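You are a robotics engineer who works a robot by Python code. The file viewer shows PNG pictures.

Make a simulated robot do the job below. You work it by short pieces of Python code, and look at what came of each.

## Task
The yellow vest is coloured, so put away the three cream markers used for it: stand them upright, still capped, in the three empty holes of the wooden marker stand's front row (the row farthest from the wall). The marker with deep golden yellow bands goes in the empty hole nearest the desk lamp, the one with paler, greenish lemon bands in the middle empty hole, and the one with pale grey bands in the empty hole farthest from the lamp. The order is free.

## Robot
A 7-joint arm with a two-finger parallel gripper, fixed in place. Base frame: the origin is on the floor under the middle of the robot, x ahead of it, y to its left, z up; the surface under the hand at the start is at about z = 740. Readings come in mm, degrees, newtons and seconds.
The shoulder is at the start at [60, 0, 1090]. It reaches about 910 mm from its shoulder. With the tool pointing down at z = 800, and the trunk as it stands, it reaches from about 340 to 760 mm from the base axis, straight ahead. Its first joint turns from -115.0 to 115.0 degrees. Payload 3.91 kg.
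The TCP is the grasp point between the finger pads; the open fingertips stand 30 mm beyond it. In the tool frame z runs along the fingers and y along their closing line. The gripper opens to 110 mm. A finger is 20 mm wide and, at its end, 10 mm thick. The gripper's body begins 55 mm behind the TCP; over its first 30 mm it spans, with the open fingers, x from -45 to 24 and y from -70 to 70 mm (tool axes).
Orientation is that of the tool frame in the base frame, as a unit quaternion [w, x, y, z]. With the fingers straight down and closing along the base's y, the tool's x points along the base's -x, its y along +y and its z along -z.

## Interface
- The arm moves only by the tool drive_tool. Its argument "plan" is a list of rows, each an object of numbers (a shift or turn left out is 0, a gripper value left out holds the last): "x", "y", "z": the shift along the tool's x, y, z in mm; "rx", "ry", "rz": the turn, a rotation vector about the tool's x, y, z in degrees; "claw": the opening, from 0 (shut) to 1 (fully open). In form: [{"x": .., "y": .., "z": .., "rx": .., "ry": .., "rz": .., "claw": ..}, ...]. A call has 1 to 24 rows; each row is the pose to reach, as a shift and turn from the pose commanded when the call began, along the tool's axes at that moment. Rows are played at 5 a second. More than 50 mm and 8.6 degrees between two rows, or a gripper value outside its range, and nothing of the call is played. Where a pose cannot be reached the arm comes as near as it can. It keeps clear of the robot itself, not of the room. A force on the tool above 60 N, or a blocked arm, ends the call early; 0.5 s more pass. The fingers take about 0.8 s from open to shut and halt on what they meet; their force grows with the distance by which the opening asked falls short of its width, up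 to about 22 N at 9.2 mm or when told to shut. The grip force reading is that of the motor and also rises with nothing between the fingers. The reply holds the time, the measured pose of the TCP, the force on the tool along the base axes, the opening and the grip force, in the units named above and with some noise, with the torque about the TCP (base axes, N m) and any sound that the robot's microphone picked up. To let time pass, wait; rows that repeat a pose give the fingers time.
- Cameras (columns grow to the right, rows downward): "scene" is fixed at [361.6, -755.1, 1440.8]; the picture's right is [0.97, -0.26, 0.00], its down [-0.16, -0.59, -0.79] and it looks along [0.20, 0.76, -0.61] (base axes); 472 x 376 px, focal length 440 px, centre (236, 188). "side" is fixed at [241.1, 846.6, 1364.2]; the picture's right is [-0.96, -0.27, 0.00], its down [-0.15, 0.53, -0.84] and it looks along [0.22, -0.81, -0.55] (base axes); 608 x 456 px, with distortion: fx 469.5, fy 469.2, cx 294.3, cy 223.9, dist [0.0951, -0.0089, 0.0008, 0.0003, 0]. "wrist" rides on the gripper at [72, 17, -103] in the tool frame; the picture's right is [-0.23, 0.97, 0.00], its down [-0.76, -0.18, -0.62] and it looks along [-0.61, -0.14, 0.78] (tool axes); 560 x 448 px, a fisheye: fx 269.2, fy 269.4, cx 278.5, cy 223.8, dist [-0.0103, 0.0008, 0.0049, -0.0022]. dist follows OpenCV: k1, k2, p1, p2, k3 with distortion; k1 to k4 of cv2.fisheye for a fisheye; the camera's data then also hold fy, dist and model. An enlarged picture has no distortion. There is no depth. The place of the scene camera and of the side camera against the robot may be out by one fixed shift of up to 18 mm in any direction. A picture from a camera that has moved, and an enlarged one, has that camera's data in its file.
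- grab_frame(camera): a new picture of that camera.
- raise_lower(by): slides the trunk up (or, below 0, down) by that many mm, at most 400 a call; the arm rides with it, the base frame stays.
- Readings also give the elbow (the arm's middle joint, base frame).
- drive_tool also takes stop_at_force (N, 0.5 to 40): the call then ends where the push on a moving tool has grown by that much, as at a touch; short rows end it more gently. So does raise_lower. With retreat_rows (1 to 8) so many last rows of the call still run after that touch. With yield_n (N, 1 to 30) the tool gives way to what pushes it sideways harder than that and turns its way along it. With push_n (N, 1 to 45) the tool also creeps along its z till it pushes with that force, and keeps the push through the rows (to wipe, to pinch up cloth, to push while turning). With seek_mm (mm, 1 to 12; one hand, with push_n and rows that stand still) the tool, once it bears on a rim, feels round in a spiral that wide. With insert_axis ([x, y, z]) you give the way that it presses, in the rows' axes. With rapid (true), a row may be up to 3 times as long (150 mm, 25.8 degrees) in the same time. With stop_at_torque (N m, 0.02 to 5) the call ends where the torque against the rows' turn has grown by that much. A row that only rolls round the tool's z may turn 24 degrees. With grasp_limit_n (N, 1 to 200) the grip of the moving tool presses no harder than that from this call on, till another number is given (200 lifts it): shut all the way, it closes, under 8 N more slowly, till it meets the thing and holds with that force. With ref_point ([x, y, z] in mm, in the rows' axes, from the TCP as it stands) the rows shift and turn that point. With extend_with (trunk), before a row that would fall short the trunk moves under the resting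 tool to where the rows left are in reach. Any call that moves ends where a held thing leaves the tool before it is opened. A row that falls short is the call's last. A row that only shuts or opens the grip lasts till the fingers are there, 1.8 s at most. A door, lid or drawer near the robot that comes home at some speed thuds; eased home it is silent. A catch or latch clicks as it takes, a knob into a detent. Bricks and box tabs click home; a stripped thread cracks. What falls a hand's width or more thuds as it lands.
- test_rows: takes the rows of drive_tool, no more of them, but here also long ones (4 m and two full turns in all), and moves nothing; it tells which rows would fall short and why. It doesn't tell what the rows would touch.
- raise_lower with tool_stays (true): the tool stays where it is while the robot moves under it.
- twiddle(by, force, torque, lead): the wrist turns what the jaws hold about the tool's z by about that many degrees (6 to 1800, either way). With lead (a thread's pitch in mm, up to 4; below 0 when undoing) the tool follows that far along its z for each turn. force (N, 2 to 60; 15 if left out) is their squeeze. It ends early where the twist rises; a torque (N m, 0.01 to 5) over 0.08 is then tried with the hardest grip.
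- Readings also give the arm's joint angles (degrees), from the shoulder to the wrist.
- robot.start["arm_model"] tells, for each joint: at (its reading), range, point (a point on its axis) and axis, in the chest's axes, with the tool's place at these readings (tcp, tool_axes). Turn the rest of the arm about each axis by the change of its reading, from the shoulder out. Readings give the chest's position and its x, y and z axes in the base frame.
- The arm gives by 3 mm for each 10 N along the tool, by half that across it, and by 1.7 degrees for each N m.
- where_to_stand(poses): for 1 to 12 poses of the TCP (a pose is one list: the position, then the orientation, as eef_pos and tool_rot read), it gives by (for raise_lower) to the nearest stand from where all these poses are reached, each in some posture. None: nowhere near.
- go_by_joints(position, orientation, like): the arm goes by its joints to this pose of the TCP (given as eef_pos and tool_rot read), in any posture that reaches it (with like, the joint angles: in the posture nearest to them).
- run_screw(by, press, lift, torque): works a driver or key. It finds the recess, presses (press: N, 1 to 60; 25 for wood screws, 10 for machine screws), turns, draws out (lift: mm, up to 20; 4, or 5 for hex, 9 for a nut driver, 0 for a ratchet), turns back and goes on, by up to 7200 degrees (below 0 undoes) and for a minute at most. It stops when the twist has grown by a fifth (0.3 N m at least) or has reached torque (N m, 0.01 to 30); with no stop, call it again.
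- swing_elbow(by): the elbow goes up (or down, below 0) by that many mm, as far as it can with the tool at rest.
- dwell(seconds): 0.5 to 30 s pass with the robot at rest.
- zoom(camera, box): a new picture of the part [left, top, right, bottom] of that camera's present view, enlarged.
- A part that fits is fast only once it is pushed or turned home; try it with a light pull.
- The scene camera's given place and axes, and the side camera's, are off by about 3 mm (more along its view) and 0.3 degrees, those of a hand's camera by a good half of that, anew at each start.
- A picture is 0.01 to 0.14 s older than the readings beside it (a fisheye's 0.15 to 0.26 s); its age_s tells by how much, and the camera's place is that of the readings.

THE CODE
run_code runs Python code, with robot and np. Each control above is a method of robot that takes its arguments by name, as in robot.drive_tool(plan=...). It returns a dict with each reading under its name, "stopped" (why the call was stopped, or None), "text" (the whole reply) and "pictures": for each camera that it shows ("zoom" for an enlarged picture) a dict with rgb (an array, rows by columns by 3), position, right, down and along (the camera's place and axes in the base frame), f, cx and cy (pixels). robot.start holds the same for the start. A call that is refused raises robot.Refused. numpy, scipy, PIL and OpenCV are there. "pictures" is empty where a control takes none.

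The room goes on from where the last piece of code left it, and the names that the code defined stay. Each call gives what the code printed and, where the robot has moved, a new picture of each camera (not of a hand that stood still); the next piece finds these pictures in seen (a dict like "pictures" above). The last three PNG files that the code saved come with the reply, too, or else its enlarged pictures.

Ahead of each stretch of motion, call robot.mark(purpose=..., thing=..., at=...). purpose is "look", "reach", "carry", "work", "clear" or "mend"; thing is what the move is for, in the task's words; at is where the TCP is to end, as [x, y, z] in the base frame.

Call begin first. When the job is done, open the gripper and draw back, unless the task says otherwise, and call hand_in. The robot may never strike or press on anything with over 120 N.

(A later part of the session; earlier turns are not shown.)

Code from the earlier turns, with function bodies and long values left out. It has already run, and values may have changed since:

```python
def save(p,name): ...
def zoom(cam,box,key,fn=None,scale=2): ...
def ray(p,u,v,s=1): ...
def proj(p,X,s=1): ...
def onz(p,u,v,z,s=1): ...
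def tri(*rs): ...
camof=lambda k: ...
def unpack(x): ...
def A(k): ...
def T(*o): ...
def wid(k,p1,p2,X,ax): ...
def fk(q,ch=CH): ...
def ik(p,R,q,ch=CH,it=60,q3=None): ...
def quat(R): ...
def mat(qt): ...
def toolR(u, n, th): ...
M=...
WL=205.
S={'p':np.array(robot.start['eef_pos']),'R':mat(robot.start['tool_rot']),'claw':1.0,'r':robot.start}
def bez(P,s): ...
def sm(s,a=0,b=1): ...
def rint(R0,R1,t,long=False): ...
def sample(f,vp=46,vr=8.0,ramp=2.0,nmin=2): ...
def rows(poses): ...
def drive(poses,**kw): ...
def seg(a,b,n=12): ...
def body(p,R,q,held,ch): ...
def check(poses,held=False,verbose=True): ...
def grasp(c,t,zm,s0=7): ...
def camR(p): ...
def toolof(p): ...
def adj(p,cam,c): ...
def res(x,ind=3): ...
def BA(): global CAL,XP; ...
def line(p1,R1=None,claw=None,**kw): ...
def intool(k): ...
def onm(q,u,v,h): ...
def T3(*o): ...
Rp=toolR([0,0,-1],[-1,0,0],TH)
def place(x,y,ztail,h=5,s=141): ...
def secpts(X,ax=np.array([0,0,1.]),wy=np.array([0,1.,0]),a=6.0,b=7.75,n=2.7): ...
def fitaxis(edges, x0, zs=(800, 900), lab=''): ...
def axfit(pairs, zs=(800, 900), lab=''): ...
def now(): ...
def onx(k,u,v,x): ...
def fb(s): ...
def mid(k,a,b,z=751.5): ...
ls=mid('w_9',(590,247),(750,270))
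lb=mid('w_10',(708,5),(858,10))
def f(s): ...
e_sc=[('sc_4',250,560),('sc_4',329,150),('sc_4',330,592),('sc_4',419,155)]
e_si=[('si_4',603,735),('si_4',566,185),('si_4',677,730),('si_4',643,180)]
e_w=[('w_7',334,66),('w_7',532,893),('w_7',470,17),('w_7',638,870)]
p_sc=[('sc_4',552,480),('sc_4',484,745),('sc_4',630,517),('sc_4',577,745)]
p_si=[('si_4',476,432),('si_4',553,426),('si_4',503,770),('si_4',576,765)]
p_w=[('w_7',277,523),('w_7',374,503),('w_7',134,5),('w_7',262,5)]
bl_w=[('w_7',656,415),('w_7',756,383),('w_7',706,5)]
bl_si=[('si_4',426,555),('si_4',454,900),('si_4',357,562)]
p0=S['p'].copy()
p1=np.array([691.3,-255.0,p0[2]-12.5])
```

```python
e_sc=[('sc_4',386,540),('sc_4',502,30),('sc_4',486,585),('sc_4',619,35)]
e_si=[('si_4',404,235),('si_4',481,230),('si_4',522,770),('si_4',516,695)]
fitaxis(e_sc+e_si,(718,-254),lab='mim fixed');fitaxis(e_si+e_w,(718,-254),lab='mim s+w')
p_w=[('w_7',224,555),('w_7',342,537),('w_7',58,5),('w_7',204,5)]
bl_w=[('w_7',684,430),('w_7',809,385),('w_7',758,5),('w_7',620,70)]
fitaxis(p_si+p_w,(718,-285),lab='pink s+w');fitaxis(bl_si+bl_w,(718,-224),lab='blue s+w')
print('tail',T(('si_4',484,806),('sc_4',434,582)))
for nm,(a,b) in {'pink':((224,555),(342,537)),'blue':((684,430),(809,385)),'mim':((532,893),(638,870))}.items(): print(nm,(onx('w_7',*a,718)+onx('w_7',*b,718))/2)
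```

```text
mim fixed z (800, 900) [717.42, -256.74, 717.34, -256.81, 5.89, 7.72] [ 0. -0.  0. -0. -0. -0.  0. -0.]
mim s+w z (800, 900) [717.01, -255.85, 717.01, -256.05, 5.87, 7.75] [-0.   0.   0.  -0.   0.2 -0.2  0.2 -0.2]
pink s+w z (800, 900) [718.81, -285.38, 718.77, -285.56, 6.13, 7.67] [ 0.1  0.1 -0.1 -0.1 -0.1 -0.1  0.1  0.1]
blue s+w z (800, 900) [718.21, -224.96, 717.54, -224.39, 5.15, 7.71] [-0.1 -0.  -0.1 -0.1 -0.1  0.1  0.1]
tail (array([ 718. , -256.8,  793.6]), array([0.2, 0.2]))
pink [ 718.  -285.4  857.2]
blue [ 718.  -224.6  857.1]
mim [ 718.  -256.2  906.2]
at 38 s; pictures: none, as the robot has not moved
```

```python
p0=S['p'].copy();dxy=np.array([1.3,1.2,0])
Ps=[(p0+dxy+[0,0,-z],Rp,0.0) for z in [1.2,4,9,14,19,24,29,34,39,43,46,48,49.5,51]]
r=drive(Ps,stop_at_force=3)
if r['stopped']: S['p']=np.r_[(p0+dxy)[:2],r['eef_pos'][2]];S['R']=Rp
```

```text
time_s: 41.1
eef_pos: [691.3, -255.0, 890.6]
tool_rot: [0.576, 0.001, 0.818, -0.001]
ft_force: [0.3, -0.5, 2.0]
ft_torque: [-0.01, 0.0, 0.02]
finger_gap: 13.8
grip_force: 22.0
joint angles: [40.9, 63.6, 15.7, 97.0, -36.2, -45.9, 0.1]
elbow: [342.4, -230.3, 1229.5]
joints allow a turn about the tool's z of: [260.0, -270.0]
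trunk travel left (down, up): [-675.0, 315.0]
chest position: [0.8, -0.3, 1090.4]
chest axes: [[1.0, 0.0, -0.0001], [0.0, 1.0, 0.0], [0.0001, 0.0, 1.0]]
stopped in row 14: the force on the tool changed by as much as was asked; the commanded pose now lies on the row's line, as far along as the tool got
err [-1.3 -1.2  3.2] [-0.  -0.3 -0.2]
at 41 s; pictures: scene, wrist, side
```

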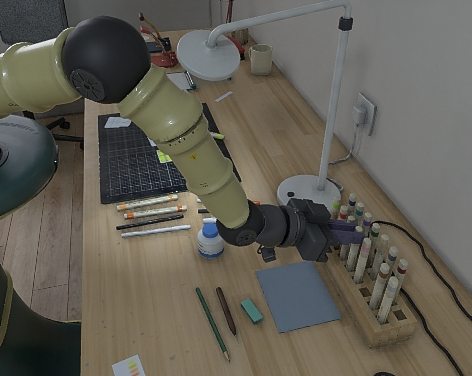

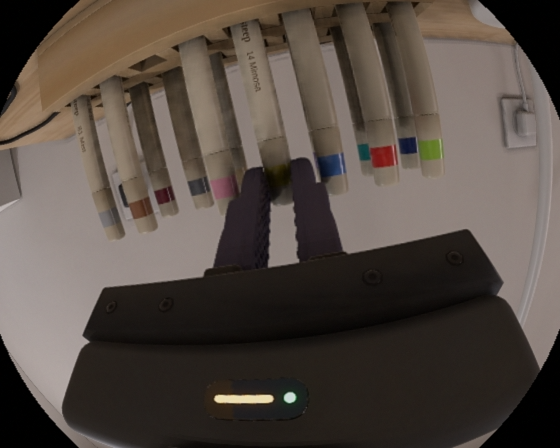

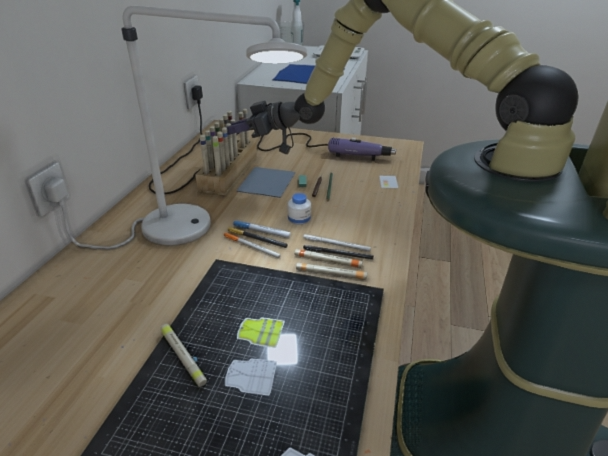

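```python
zoom('scene',[325,215,385,280],'sc_4');zoom('side',[205,110,260,170],'si_4');zoom('wrist',[190,70,370,250],'w_7');print(now()[0],S['p'])
```

```text
sc_4 (376, 472, 3) 2545.4 -452.4 -156.2
si_4 (454, 608, 3) 3574.0 772.3 862.9
w_7 (560, 560, 3) 707.5 274.7 483.3
[ 690.1 -253.5  891.5] [ 692.6 -253.8  890.6]
at 41 s; pictures: sc_4.png, si_4.png, w_7.png
```

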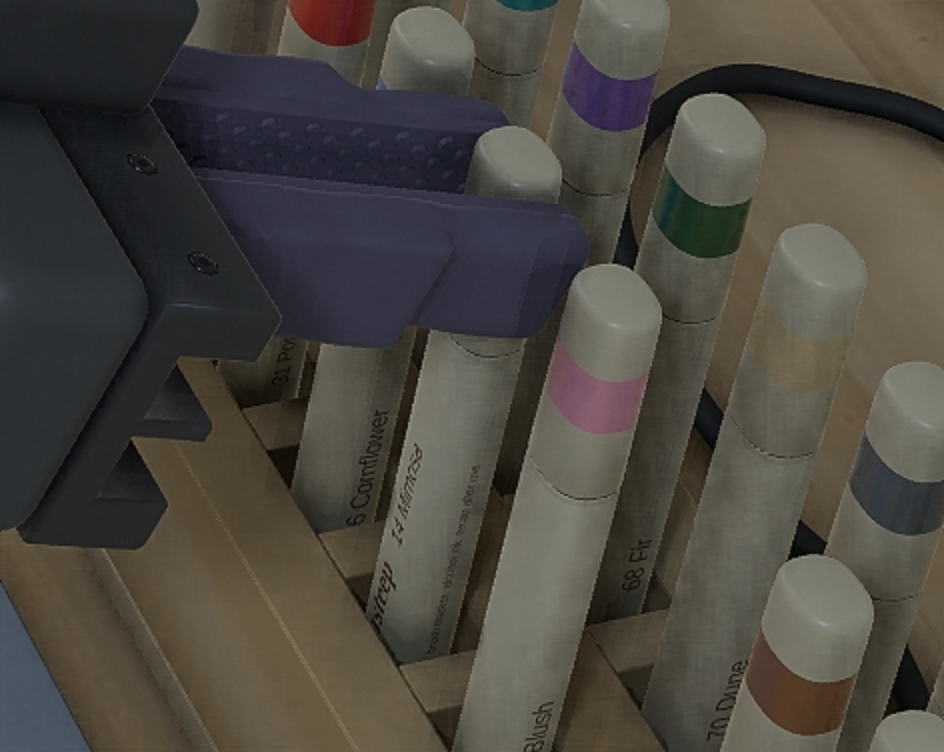

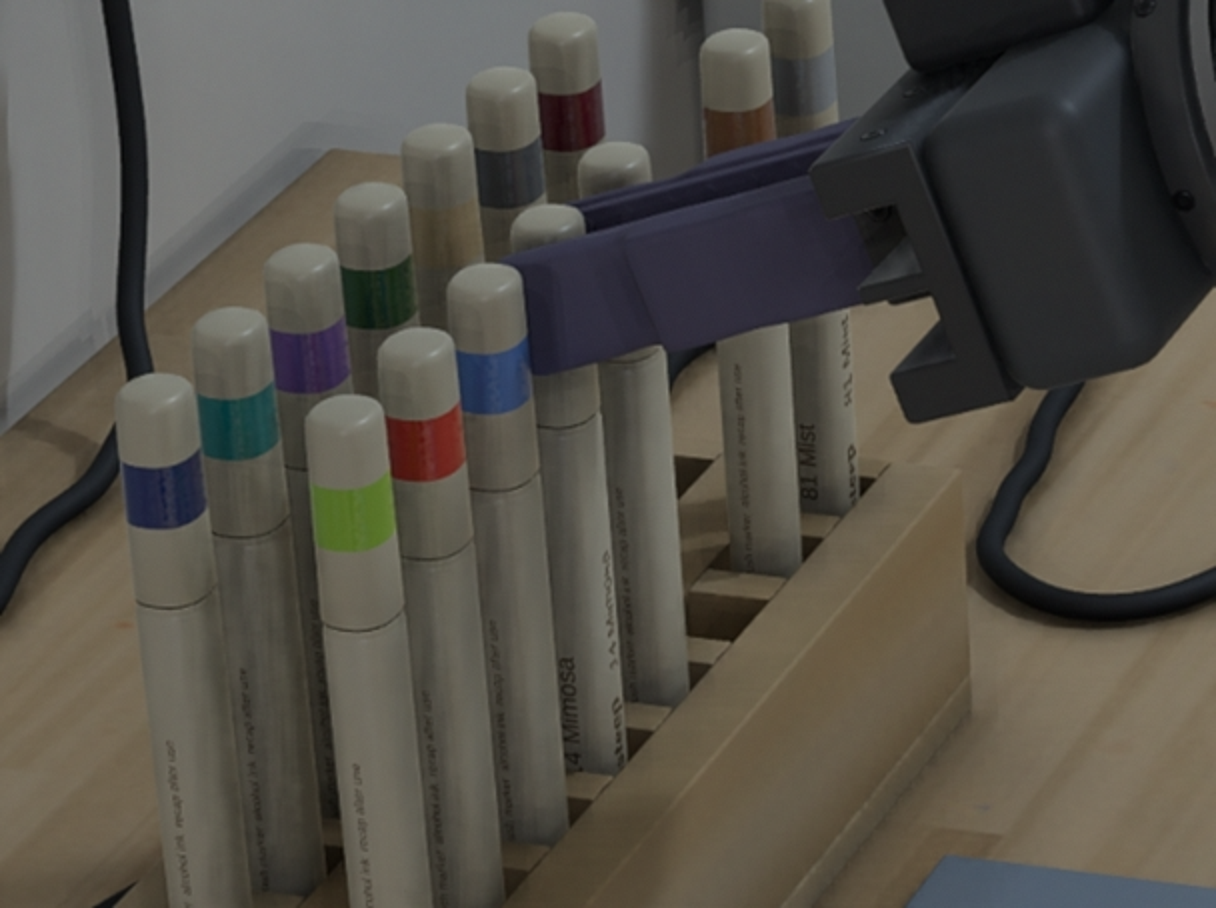

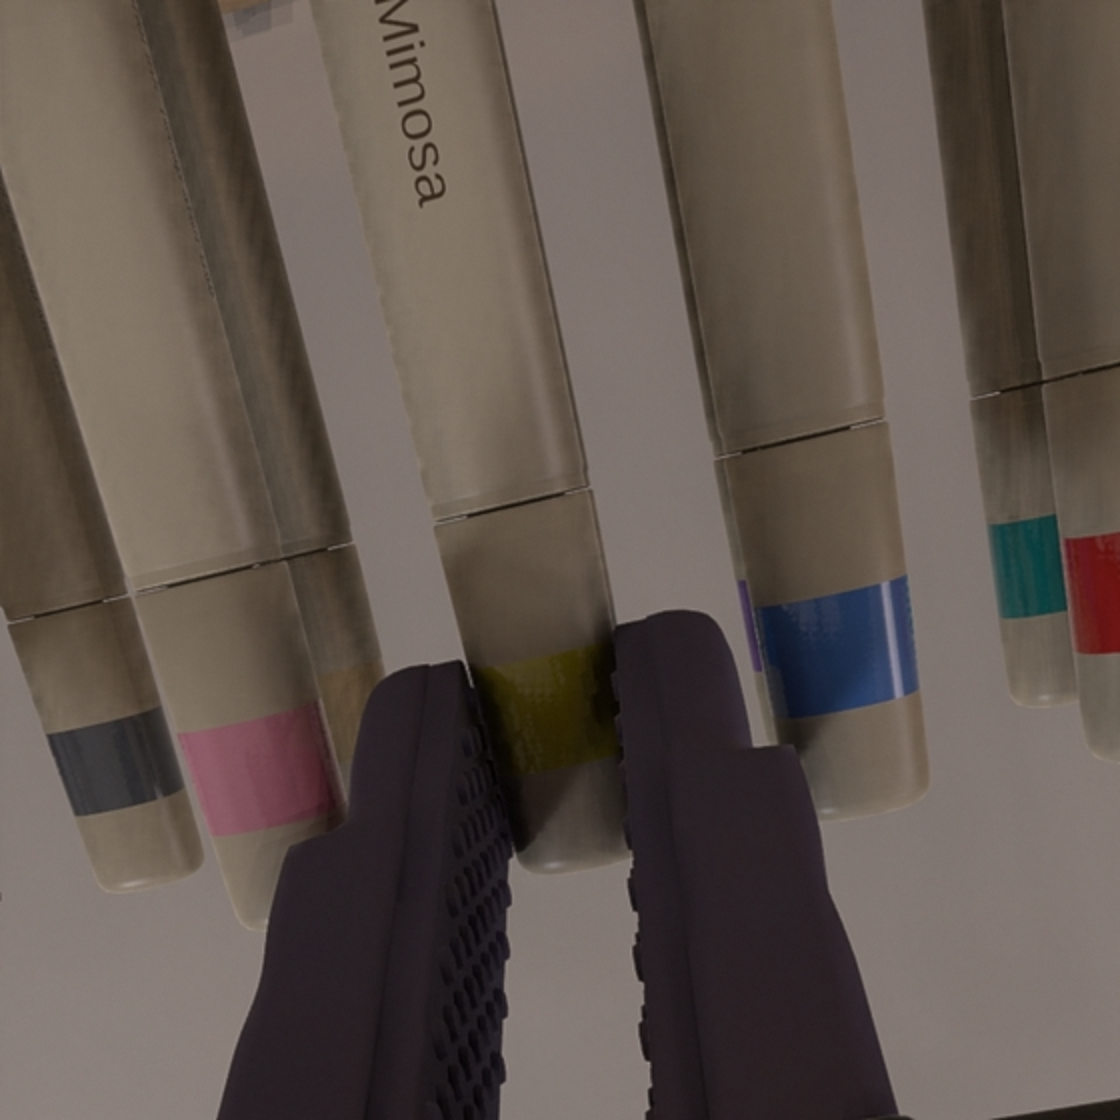

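```python
for nm,(a,b) in {'pink':((135,593),(285,560)),'blue':((727,456),(888,419)),'mim':((437,523),(593,489))}.items(): print(nm,(onx('w_7',*a,718)+onx('w_7',*b,718))/2)
p0=S['p'].copy();back=p0+[-90,8,42]
Pb=sample(lambda s:(bez([p0,p0+[-45,0,12],p0+[-70,0,25],back],s),Rp,19.3/110),vp=30,ramp=2.2)
robot.mark(purpose='clear',thing='marker with deep golden yellow bands',at=back.round(1).tolist())
r=drive([(p0,Rp,19.3/110)]+Pb)
u=(lb-ls)/np.linalg.norm(lb-ls);M['lemon']=(ls-38*u,lb)
pg,Rg=grasp(*M['lemon'],746.2,s0=7.5);pre=pg+[2,1,42]
R0=Rp;w0=back-WL*R0[:,2];w1=pre-WL*Rg[:,2]
def f(s):
    R=rint(R0,Rg,s);w=bez([w0,w0+[-65,90,15],[290,-10,1040],[370,310,1060],w1+[-10,-20,35],w1],s)
    return w+WL*R[:,2],R,(19.3+(32-19.3)*sm(s,0.1,0.8))/110
P3=sample(f,vp=44,vr=7.8,ramp=2.5);print(len(P3));check(P3)
print(robot.test_rows(plan=rows(P3))['text'])
zoom('scene',[320,200,425,335],'sc_5')
```

```text
pink [ 718.  -285.1  859.4]
blue [ 718.  -224.2  859.5]
mim [ 718.  -253.1  859.5]
time_s: 43.0
eef_pos: [601.4, -246.2, 933.4]
tool_rot: [0.572, 0.002, 0.82, 0.0]
ft_force: [0.1, -0.3, 0.4]
ft_torque: [0.0, -0.01, 0.03]
finger_gap: 19.0
grip_force: 0.1
joint angles: [46.3, 52.8, 14.6, 116.7, -37.2, -53.8, -2.5]
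elbow: [294.6, -234.6, 1297.1]
joints allow a turn about the tool's z of: [290.0, -270.0]
trunk travel left (down, up): [-675.0, 315.0]
chest position: [1.0, -0.3, 1090.4]
chest axes: [[1.0, 0.0, -0.0003], [0.0, 1.0, 0.0], [0.0003, 0.0, 1.0]]
err [-1.2 -0.4  0.8] [ 0.1  0.2 -0.2]
24
0 [ 599. -239.  932.] [ 46.  53.  14. 118. -38. -55.  -4.] 0.0 (90, 'markers', 'finger') low 866
1 [ 588. -219.  931.] [ 44.  52.  13. 121. -38. -56.  -8.] 0.0 (99, 'markers', 'finger') low 866
2 [ 571. -185.  928.] [ 42.  50.  12. 126. -38. -57. -14.] 0.0 (101, 'glue', 'cam') low 867
3 [ 553. -147.  924.] [ 38.  48.  10. 131. -36. -59. -21.] 0.0 (94, 'glue', 'cam') low 869
4 [ 538. -108.  921.] [ 33.  47.   9. 136. -34. -60. -28.] 0.0 (91, 'glue', 'cam') low 872
5 [524. -68. 917.] [ 28.  46.   9. 140. -30. -60. -35.] 0.0 (76, 'lamphead', 'fore') low 875
6 [512. -28. 912.] [ 22.  45.   9. 143. -25. -60. -40.] 0.0 (57, 'lamphead', 'fore') low 879
7 [502.  12. 908.] [ 15.  45.   9. 145. -19. -60. -45.] 0.0 (43, 'lamphead', 'fore') low 883
8 [494.  53. 903.] [  7.  44.   9. 146. -13. -58. -50.] 0.0 (38, 'lamphead', 'fore') low 880
9 [488.  95. 899.] [ -1.  43.   9. 145.  -6. -55. -54.] 0.0 (47, 'lamphead', 'fore') low 875
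10 [483. 136. 894.] [ -9.  43.   9. 143.   1. -50. -58.] 0.0 (66, 'lamphead', 'fore') low 869
11 [480. 178. 888.] [-17.  43.   8. 139.   7. -44. -63.] 0.0 (94, 'lamphead', 'fore') low 863
12 [478. 219. 883.] [-25.  43.   6. 134.  14. -36. -68.] 0.0 (127, 'lamphead', 'fore') low 856
13 [478. 261. 876.] [-33.  43.   2. 128.  20. -27. -75.] 0.0 (163, 'lamphead', 'fore') low 850
14 [479. 299. 870.] [-43.  45.  -4. 121.  26. -18. -82.] 0.0 (201, 'lamphead', 'fore') low 843
15 [482. 334. 864.] [-52.  48. -12. 114.  31.  -7. -87.] 0.0 (234, 'lamphead', 'cam') low 836
16 [485. 363. 857.] [-60.  52. -21. 106.  33.   3. -90.] 0.0 (256, 'lamphead', 'cam') low 829
17 [489. 387. 851.] [-65.  56. -27.  99.  31.  13. -91.] 0.0 (278, 'lamphead', 'cam') low 822
18 [493. 405. 844.] [-67.  60. -30.  92.  28.  21. -91.] 0.0 (298, 'lamphead', 'cam') low 815
19 [496. 417. 838.] [-68.  63. -32.  85.  25.  29. -92.] 0.0 (316, 'lamphead', 'cam') low 808
20 [499. 423. 831.] [-68.  66. -33.  80.  22.  35. -94.] 0.0 (331, 'lamphead', 'cam') low 802
21 [501. 423. 825.] [-68.  68. -33.  76.  19.  39. -97.] 0.0 (336, 'lamphead', 'elbow') low 796
22 [502. 420. 821.] [-67.  69. -33.  74.  17.  42. -99.] 0.0 (334, 'lamphead', 'elbow') low 792
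23 [502. 419. 820.] [ -67.   70.  -33.   74.   16.   42. -100.] 0.0 (334, 'lamphead', 'elbow') low 791
{'lamphead': (38, 'fore', 8), 'lamparm': (88, 'fore', 8), 'pole': (231, 'finger', 5), 'glue': (91, 'cam', 4), 'lampbase': (197, 'finger', 6), 'markers': (90, 'finger', 0)}
every row is in reach
sc_5 (376, 472, 3) 1225.5 -144.2 -33.4
at 43 s; pictures: scene, wrist, side, sc_5.png
```

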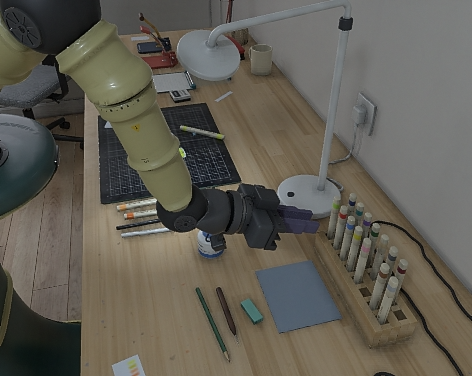

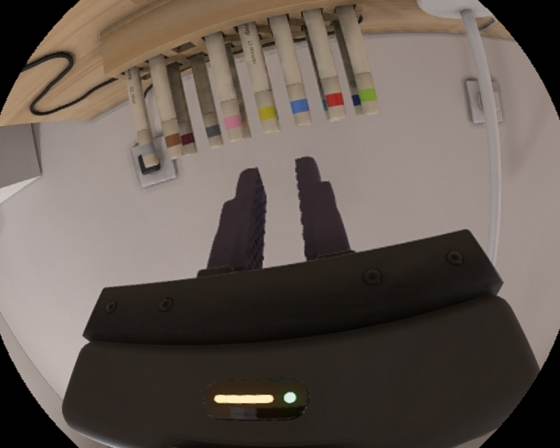

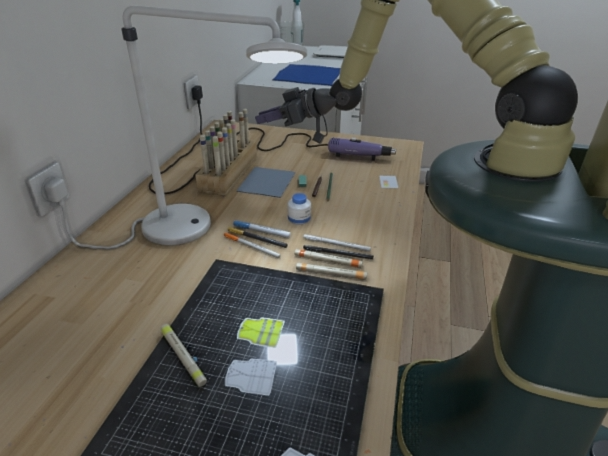

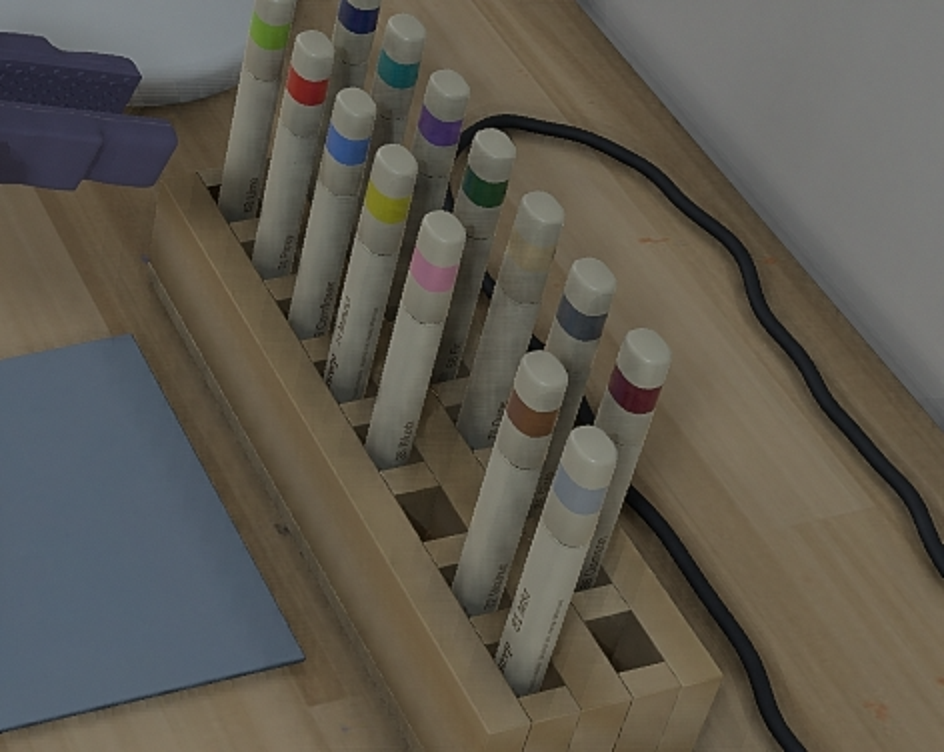

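```python
robot.mark(purpose='reach',thing='marker with paler, greenish lemon bands',at=pg.round(1).tolist())
r=drive(P3)
```

```text
time_s: 48.3
eef_pos: [500.6, 419.3, 819.6]
tool_rot: [0.056, 0.931, -0.322, 0.165]
ft_force: [0.3, -0.1, -0.2]
ft_torque: [0.02, -0.02, -0.04]
finger_gap: 32.1
grip_force: 0.0
joint angles: [-66.2, 69.1, -30.8, 73.6, 13.0, 41.9, -97.7]
elbow: [228.2, 335.1, 1200.1]
joints allow a turn about the tool's z of: [300.0, -120.0]
trunk travel left (down, up): [-675.0, 315.0]
chest position: [0.3, 0.0, 1090.5]
chest axes: [[1.0, 0.0, -0.0002], [0.0, 1.0, -0.0001], [0.0002, 0.0001, 1.0]]
err [-1.3  0.5 -0.2] [ 0.1 -0.1 -0.2]
at 48 s; pictures: scene, wrist, side
```

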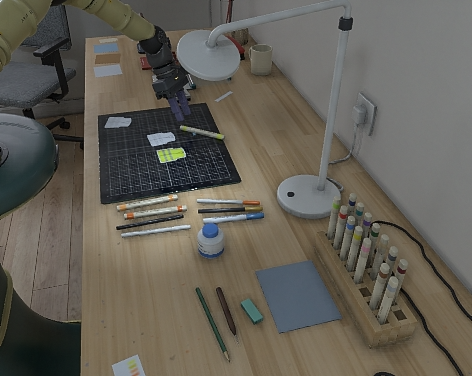

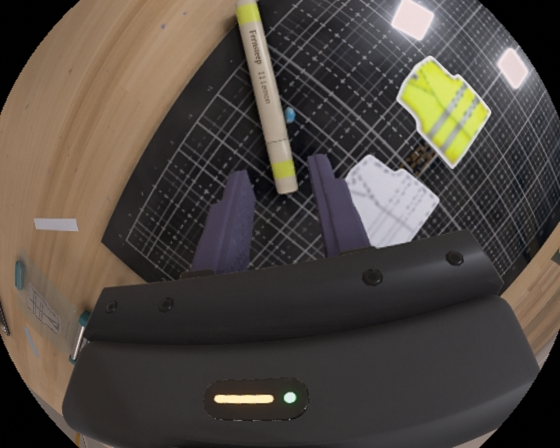

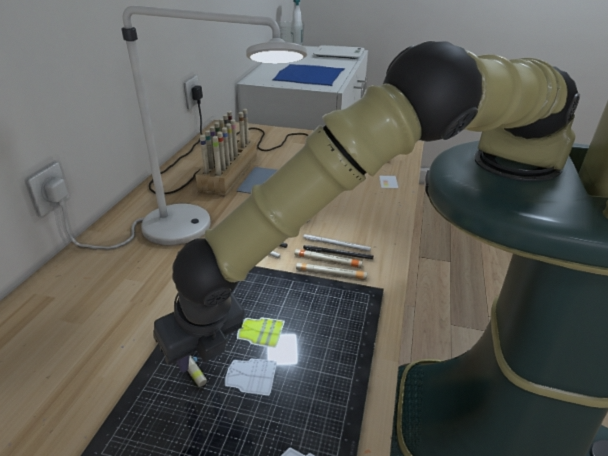

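```python
zoom('wrist',[225,60,365,200],'w_9');zoom('wrist',[210,0,370,140],'w_10');print(now()[0],S['p'])
```

```text
w_9 (560, 560, 3) 872.5 212.9 637.2
w_10 (560, 560, 3) 657.3 236.9 771.6
[500.4 417.8 820. ] [501.9 418.8 819.8]
at 48 s; pictures: w_9.png, w_10.png
```

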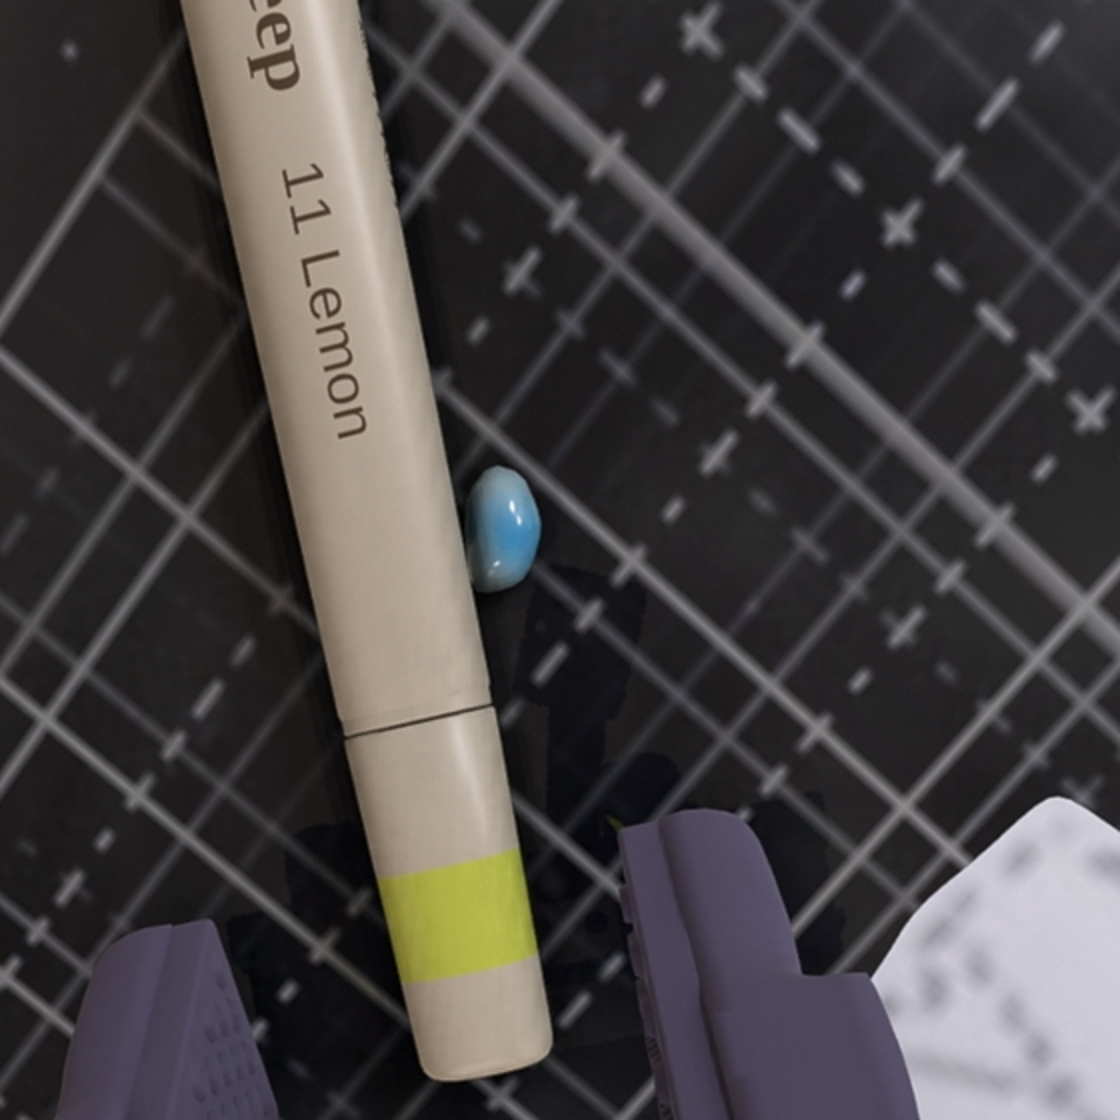

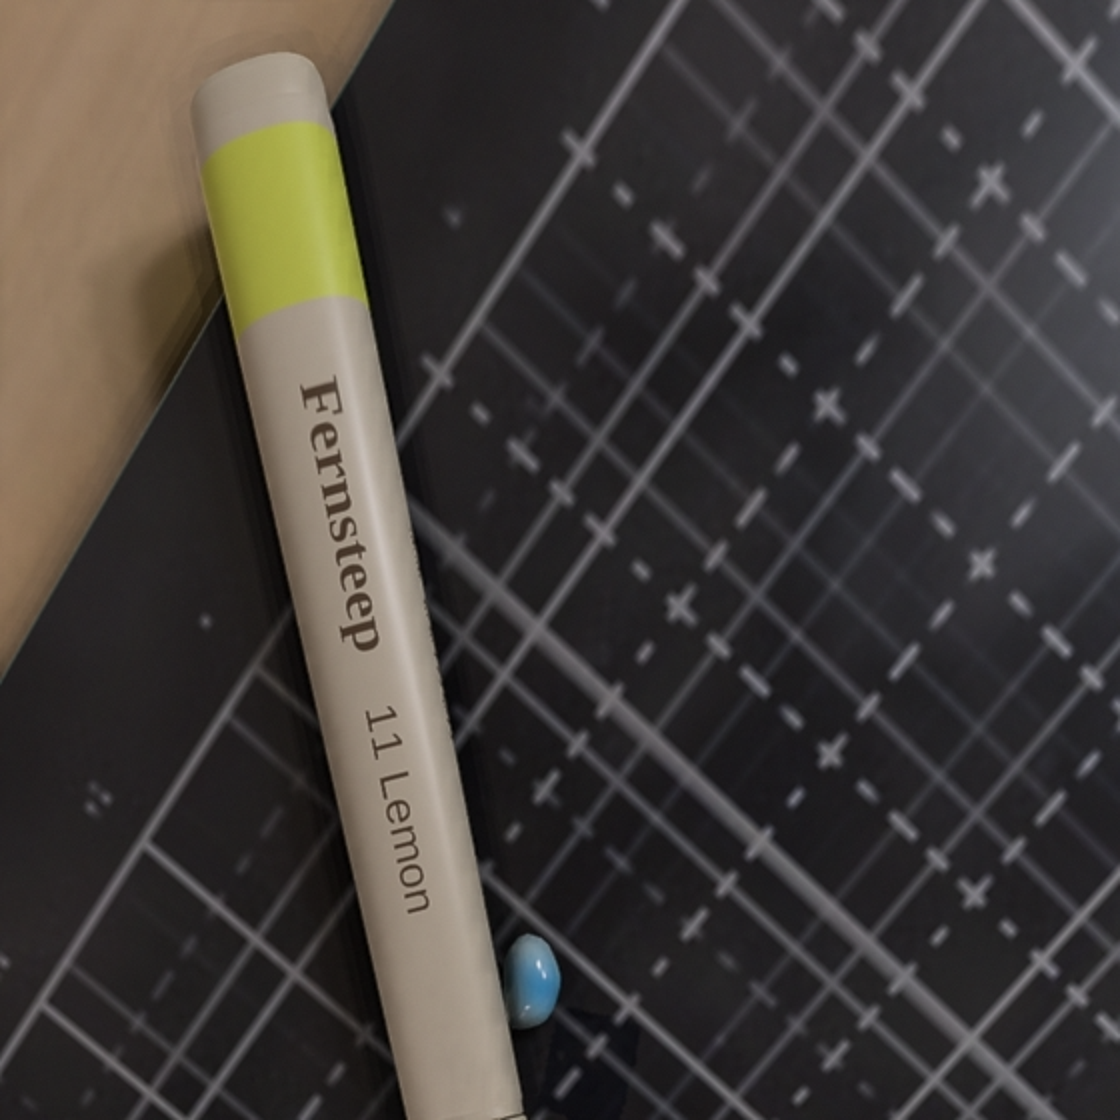

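```python
seam=mid('w_9',(345,740),(495,705));band=mid('w_10',(239,343),(368,305))
u=(band-seam)/np.linalg.norm(band-seam);print(seam,band,np.degrees(np.arctan2(u[1],u[0])))
M['lemon']=(seam-38*u,band)
pg,Rg=grasp(*M['lemon'],746.3,s0=7.3);pg=pg+[2.3,1.6,0];print(pg)
p0,R0=S['p'].copy(),S['R'].copy()
def f(s):
    a=sm(s,0,0.6);p=p0+(pg-p0)*[a,a,s];return p,rint(R0,Rg,a),(32-5*s)/110
r=drive(sample(f,vp=7,ramp=1.5),stop_at_force=4)
zoom('wrist',[210,110,350,250],'w_6');print(now()[0])
```

```text
[524.  399.4 751.5] [594.7 343.1 751.5] -38.517983390860245
[501.6 420.6 777.9]
time_s: 50.7
eef_pos: [501.5, 420.9, 778.1]
tool_rot: [0.056, 0.93, -0.325, 0.164]
ft_force: [-0.9, -0.1, 2.3]
ft_torque: [-0.03, 0.01, -0.03]
finger_gap: 27.9
grip_force: 0.3
joint angles: [-65.3, 74.0, -29.6, 70.4, 13.1, 40.3, -95.7]
elbow: [236.3, 340.7, 1166.0]
joints allow a turn about the tool's z of: [300.0, -120.0]
trunk travel left (down, up): [-675.0, 315.0]
chest position: [0.1, 0.0, 1090.5]
chest axes: [[1.0, 0.0, 0.0], [0.0, 1.0, -0.0001], [0.0, 0.0001, 1.0]]
err [-0.1  0.3  0.2] [ 0.1 -0.1  0. ]
w_6 (560, 560, 3) 983.7 273.6 458.2
[500.2 421.1 777. ]
at 51 s; pictures: scene, wrist, side, w_6.png
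```

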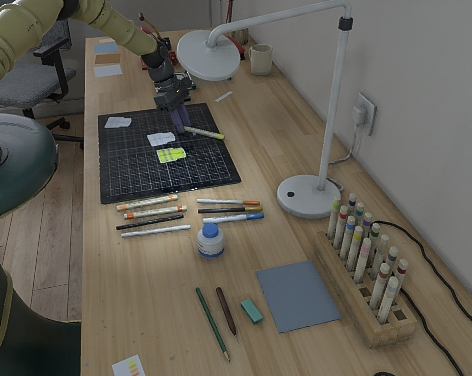

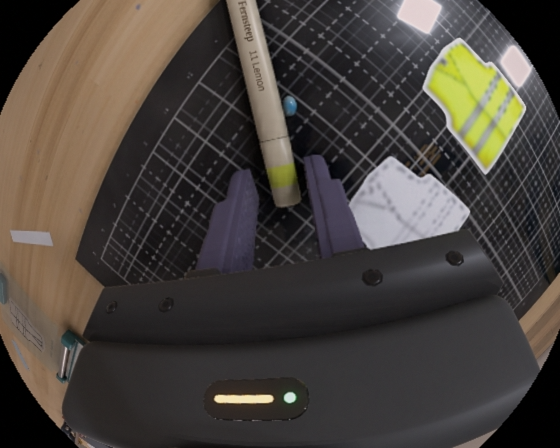

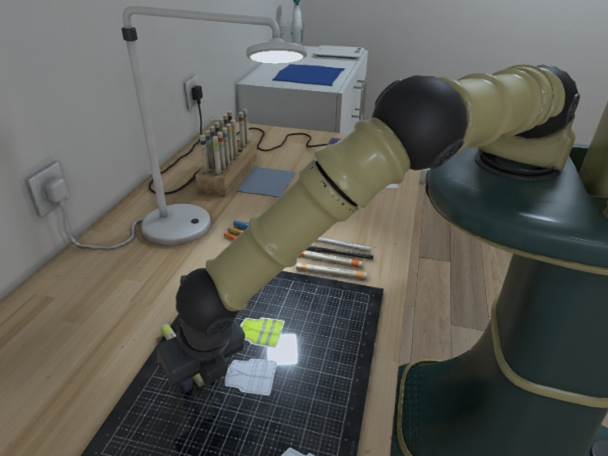

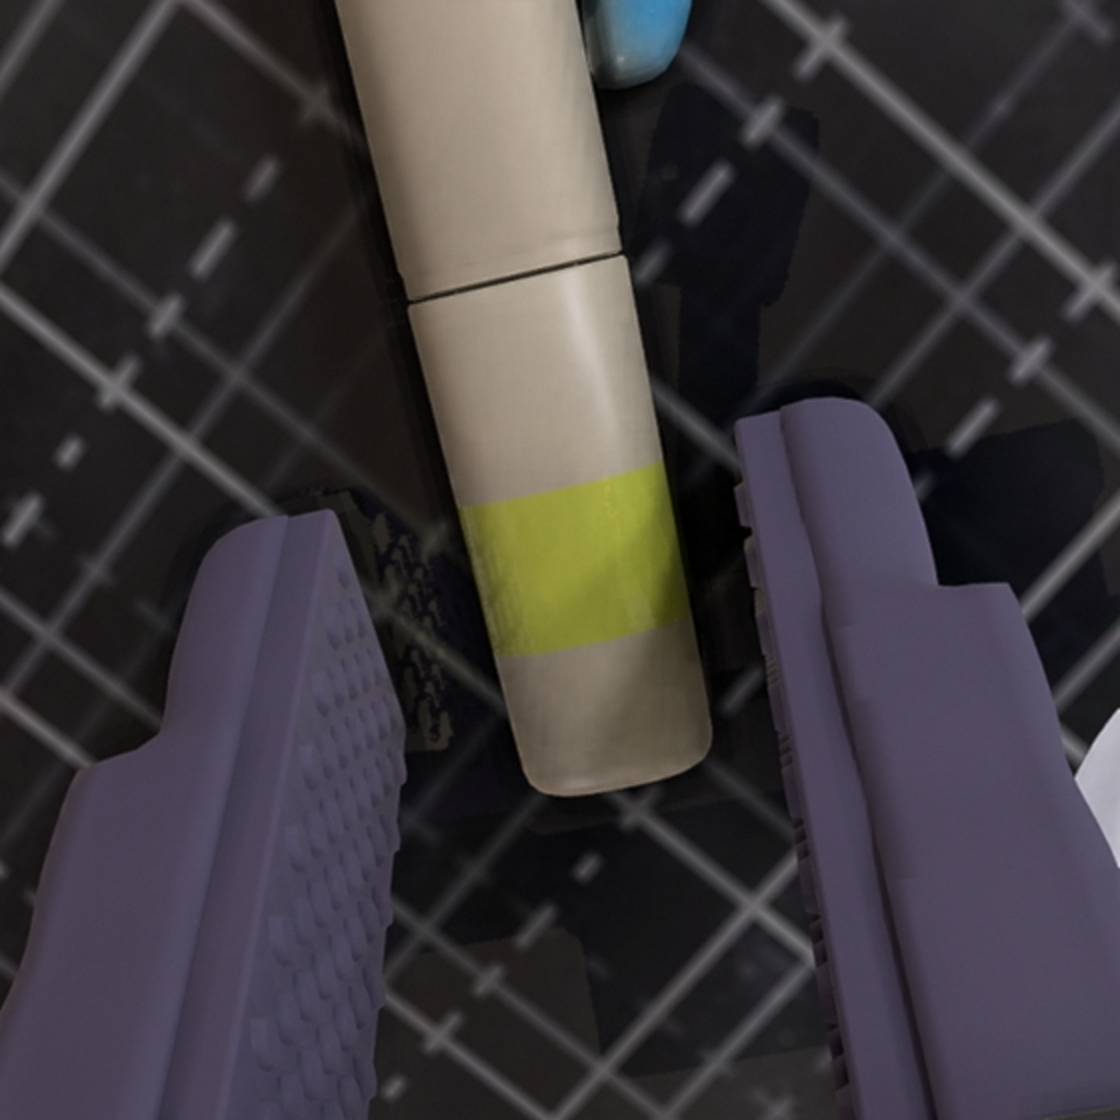

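```python
q=intool('w_6');L=[onm(q,*a,5) for a in[(408,304),(625,254),(460,507),(664,461)]];print(L)
p1=S['p']+Rg@np.array([0,0.9,0])+[0,0,0.2]
r=drive([(p1,Rg,22/110),(p1,Rg,0.0)])
zoom('wrist',[210,70,370,230],'w_6')
```

```text
[array([30.9, -6.1,  5. ]), array([30.9,  9.7,  5. ]), array([16.3, -5.7,  5. ]), array([16.4,  9.5,  5. ])]
time_s: 51.8
eef_pos: [502.6, 420.9, 777.7]
tool_rot: [0.056, 0.93, -0.325, 0.164]
ft_force: [-0.6, 0.5, 1.1]
ft_torque: [-0.04, 0.01, 0.01]
finger_gap: 13.9
grip_force: 21.7
joint angles: [-65.2, 74.0, -29.5, 70.4, 13.0, 40.3, -95.8]
elbow: [239.2, 337.2, 1164.8]
joints allow a turn about the tool's z of: [300.0, -120.0]
trunk travel left (down, up): [-675.0, 315.0]
chest position: [0.2, 0.0, 1090.5]
chest axes: [[1.0, 0.0, -0.0001], [0.0, 1.0, -0.0001], [0.0001, 0.0001, 1.0]]
err [ 1.5  1.  -0.4] [ 0.1 -0.1  0. ]
w_6 (560, 560, 3) 799.0 236.8 540.7
at 52 s; pictures: scene, wrist, side, w_6.png
```

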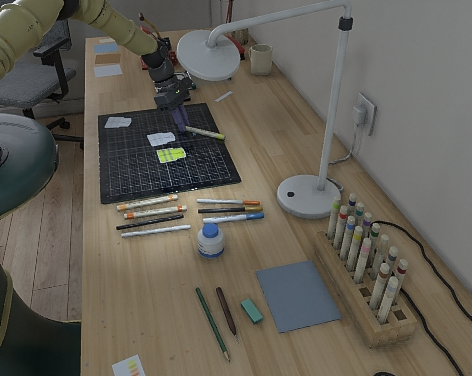

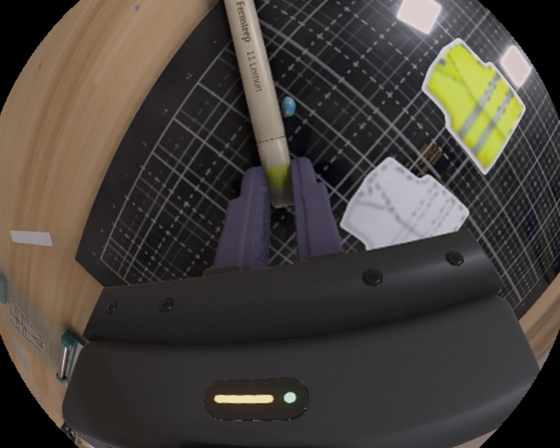

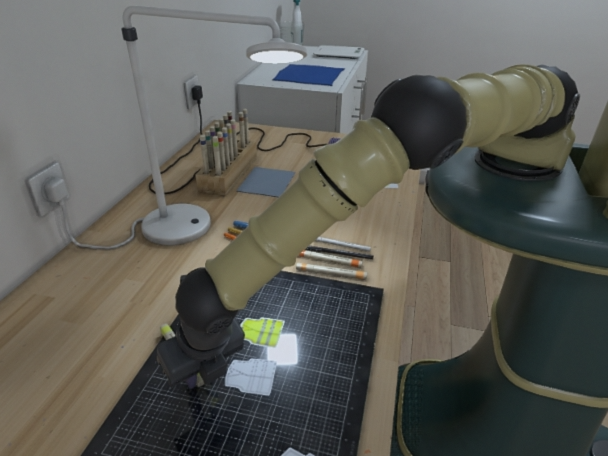

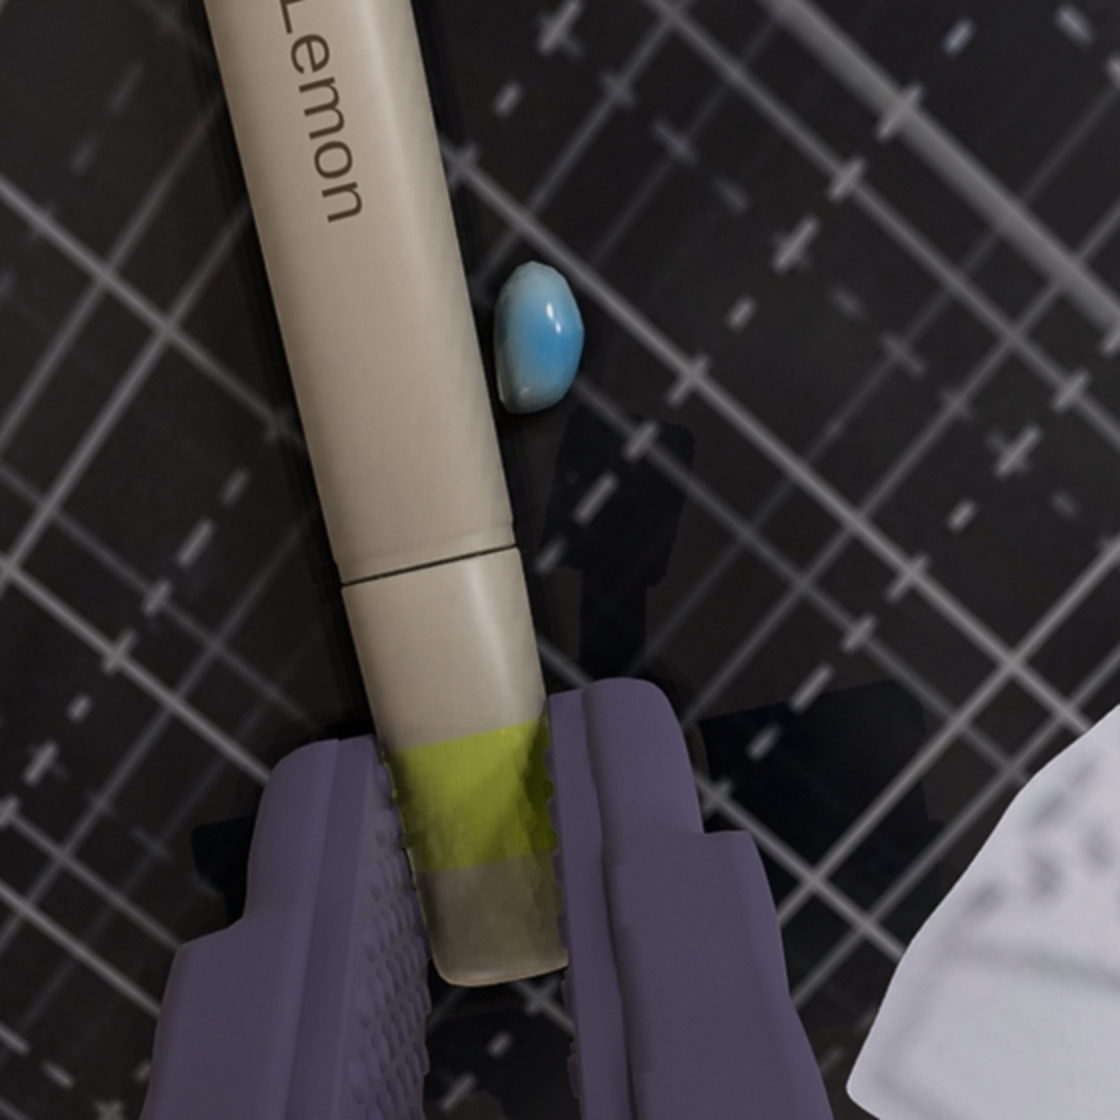

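```python
hov=place(718.0,-314.8,803,h=5.5)
robot.mark(purpose='carry',thing='marker with paler, greenish lemon bands',at=(hov+[0,0,-55]).round(1).tolist())
r=drive(line(S['p']+[1.5,2,65],claw=0.0,vp=24,ramp=1.5))
front=hov+[-34,0,6]
p0,R0=S['p'].copy(),S['R'].copy()
w0=p0-WL*R0[:,2];w1=front-WL*Rp[:,2]
def f(s):
    R=rint(R0,Rp,s);w=bez([w0,w0+[-25,-60,30],[345,260,1080],[265,-90,1050],w1+[-100,5,20],w1],s)
    return w+WL*R[:,2],R,0.0
P2=sample(f,vp=47,vr=8.0,ramp=2.5);print(len(P2));check(P2,held=True)
print(robot.test_rows(plan=rows(P2))['text'])
zoom('wrist',[180,0,390,220],'w_6')
```

```text
time_s: 53.2
eef_pos: [504.6, 421.7, 842.1]
tool_rot: [0.056, 0.93, -0.325, 0.164]
ft_force: [-0.6, 0.5, 0.4]
ft_torque: [0.03, 0.04, -0.01]
finger_gap: 13.9
grip_force: 22.0
joint angles: [-66.2, 67.1, -31.4, 73.0, 12.5, 44.5, -97.8]
elbow: [228.9, 331.9, 1211.6]
joints allow a turn about the tool's z of: [300.0, -110.0]
trunk travel left (down, up): [-675.0, 315.0]
chest position: [-0.2, -0.5, 1090.0]
chest axes: [[1.0, 0.0, -0.0002], [0.0, 1.0, -0.0001], [0.0002, 0.0001, 1.0]]
err [ 2.  -0.2 -1. ] [ 0.1 -0.1  0. ]
24
0 [502. 421. 844.] [-67.  67. -31.  74.  13.  43. -97.] 0.0 (264, 'lampbase', 'marker') low 809
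1 [499. 418. 848.] [-67.  65. -31.  78.  15.  40. -95.] 0.0 (261, 'lampbase', 'marker') low 810
2 [493. 410. 853.] [-67.  62. -31.  84.  18.  33. -92.] 0.0 (254, 'lampbase', 'marker') low 810
3 [487. 395. 859.] [-67.  58. -30.  92.  21.  26. -91.] 0.0 (245, 'lampbase', 'marker') low 810
4 [481. 375. 865.] [-66.  54. -28. 100.  25.  17. -90.] 0.0 (234, 'lampbase', 'marker') low 809
5 [474. 347. 871.] [-62.  50. -23. 108.  29.   7. -91.] 0.0 (221, 'lampbase', 'marker') low 808
6 [469. 314. 877.] [-53.  45. -15. 117.  31.  -4. -92.] 0.0 (207, 'lampbase', 'marker') low 806
7 [465. 275. 884.] [-41.  41.  -4. 125.  29. -16. -90.] 0.0 (185, 'lamphead', 'cam') low 804
8 [462. 230. 890.] [-28.  40.   6. 133.  22. -26. -84.] 0.0 (145, 'lamphead', 'fore') low 802
9 [462. 185. 895.] [-17.  39.  11. 139.  14. -34. -78.] 0.0 (108, 'lamphead', 'fore') low 801
10 [464. 140. 901.] [ -6.  39.  14. 143.   6. -41. -73.] 0.0 (78, 'lamphead', 'fore') low 799
11 [468.  95. 906.] [  4.  40.  15. 146.  -2. -45. -68.] 0.0 (58, 'lamphead', 'fore') low 798
12 [474.  50. 911.] [ 14.  40.  16. 147. -11. -48. -64.] 0.0 (26, 'glue', 'marker') low 797
13 [482.   6. 916.] [ 23.  41.  16. 146. -19. -49. -60.] 0.0 (1, 'glue', 'marker') low 797
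14 [492. -38. 920.] [ 32.  42.  17. 144. -27. -48. -55.] 0.0 (11, 'glue', 'marker') low 796
15 [505. -82. 925.] [ 40.  43.  19. 140. -34. -46. -48.] 0.0 (40, 'glue', 'marker') low 797
16 [ 519. -125.  930.] [ 47.  44.  21. 135. -40. -44. -41.] 0.0 (74, 'glue', 'marker') low 797
17 [ 537. -167.  934.] [ 53.  46.  23. 129. -45. -42. -34.] 0.0 (110, 'glue', 'marker') low 798
18 [ 558. -207.  939.] [ 57.  49.  26. 123. -49. -40. -26.] 0.0 (124, 'markers', 'marker') low 799
19 [ 582. -245.  943.] [ 60.  52.  28. 116. -52. -37. -18.] 0.0 (101, 'markers', 'marker') low 801
20 [ 609. -278.  947.] [ 61.  55.  30. 109. -52. -35. -11.] 0.0 (70, 'markers', 'marker') low 804
21 [ 636. -302.  949.] [ 61.  58.  32. 103. -50. -33.  -6.] 0.0 (46, 'markers', 'marker') low 806
22 [ 652. -312.  951.] [ 60.  60.  33.  99. -47. -33.  -4.] 0.0 (34, 'markers', 'marker') low 807
23 [ 658. -315.  951.] [ 60.  61.  33.  98. -46. -33.  -3.] 0.0 (29, 'markers', 'marker') low 808
{'lamphead': (53, 'fore', 12), 'lamparm': (105, 'fore', 12), 'pole': (249, 'marker', 15), 'glue': (1, 'marker', 13), 'lampbase': (168, 'marker', 11), 'markers': (29, 'marker', 23)}
every row is in reach
w_6 (560, 560, 3) 468.0 260.8 566.4
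at 53 s; pictures: scene, wrist, side, w_6.png
```

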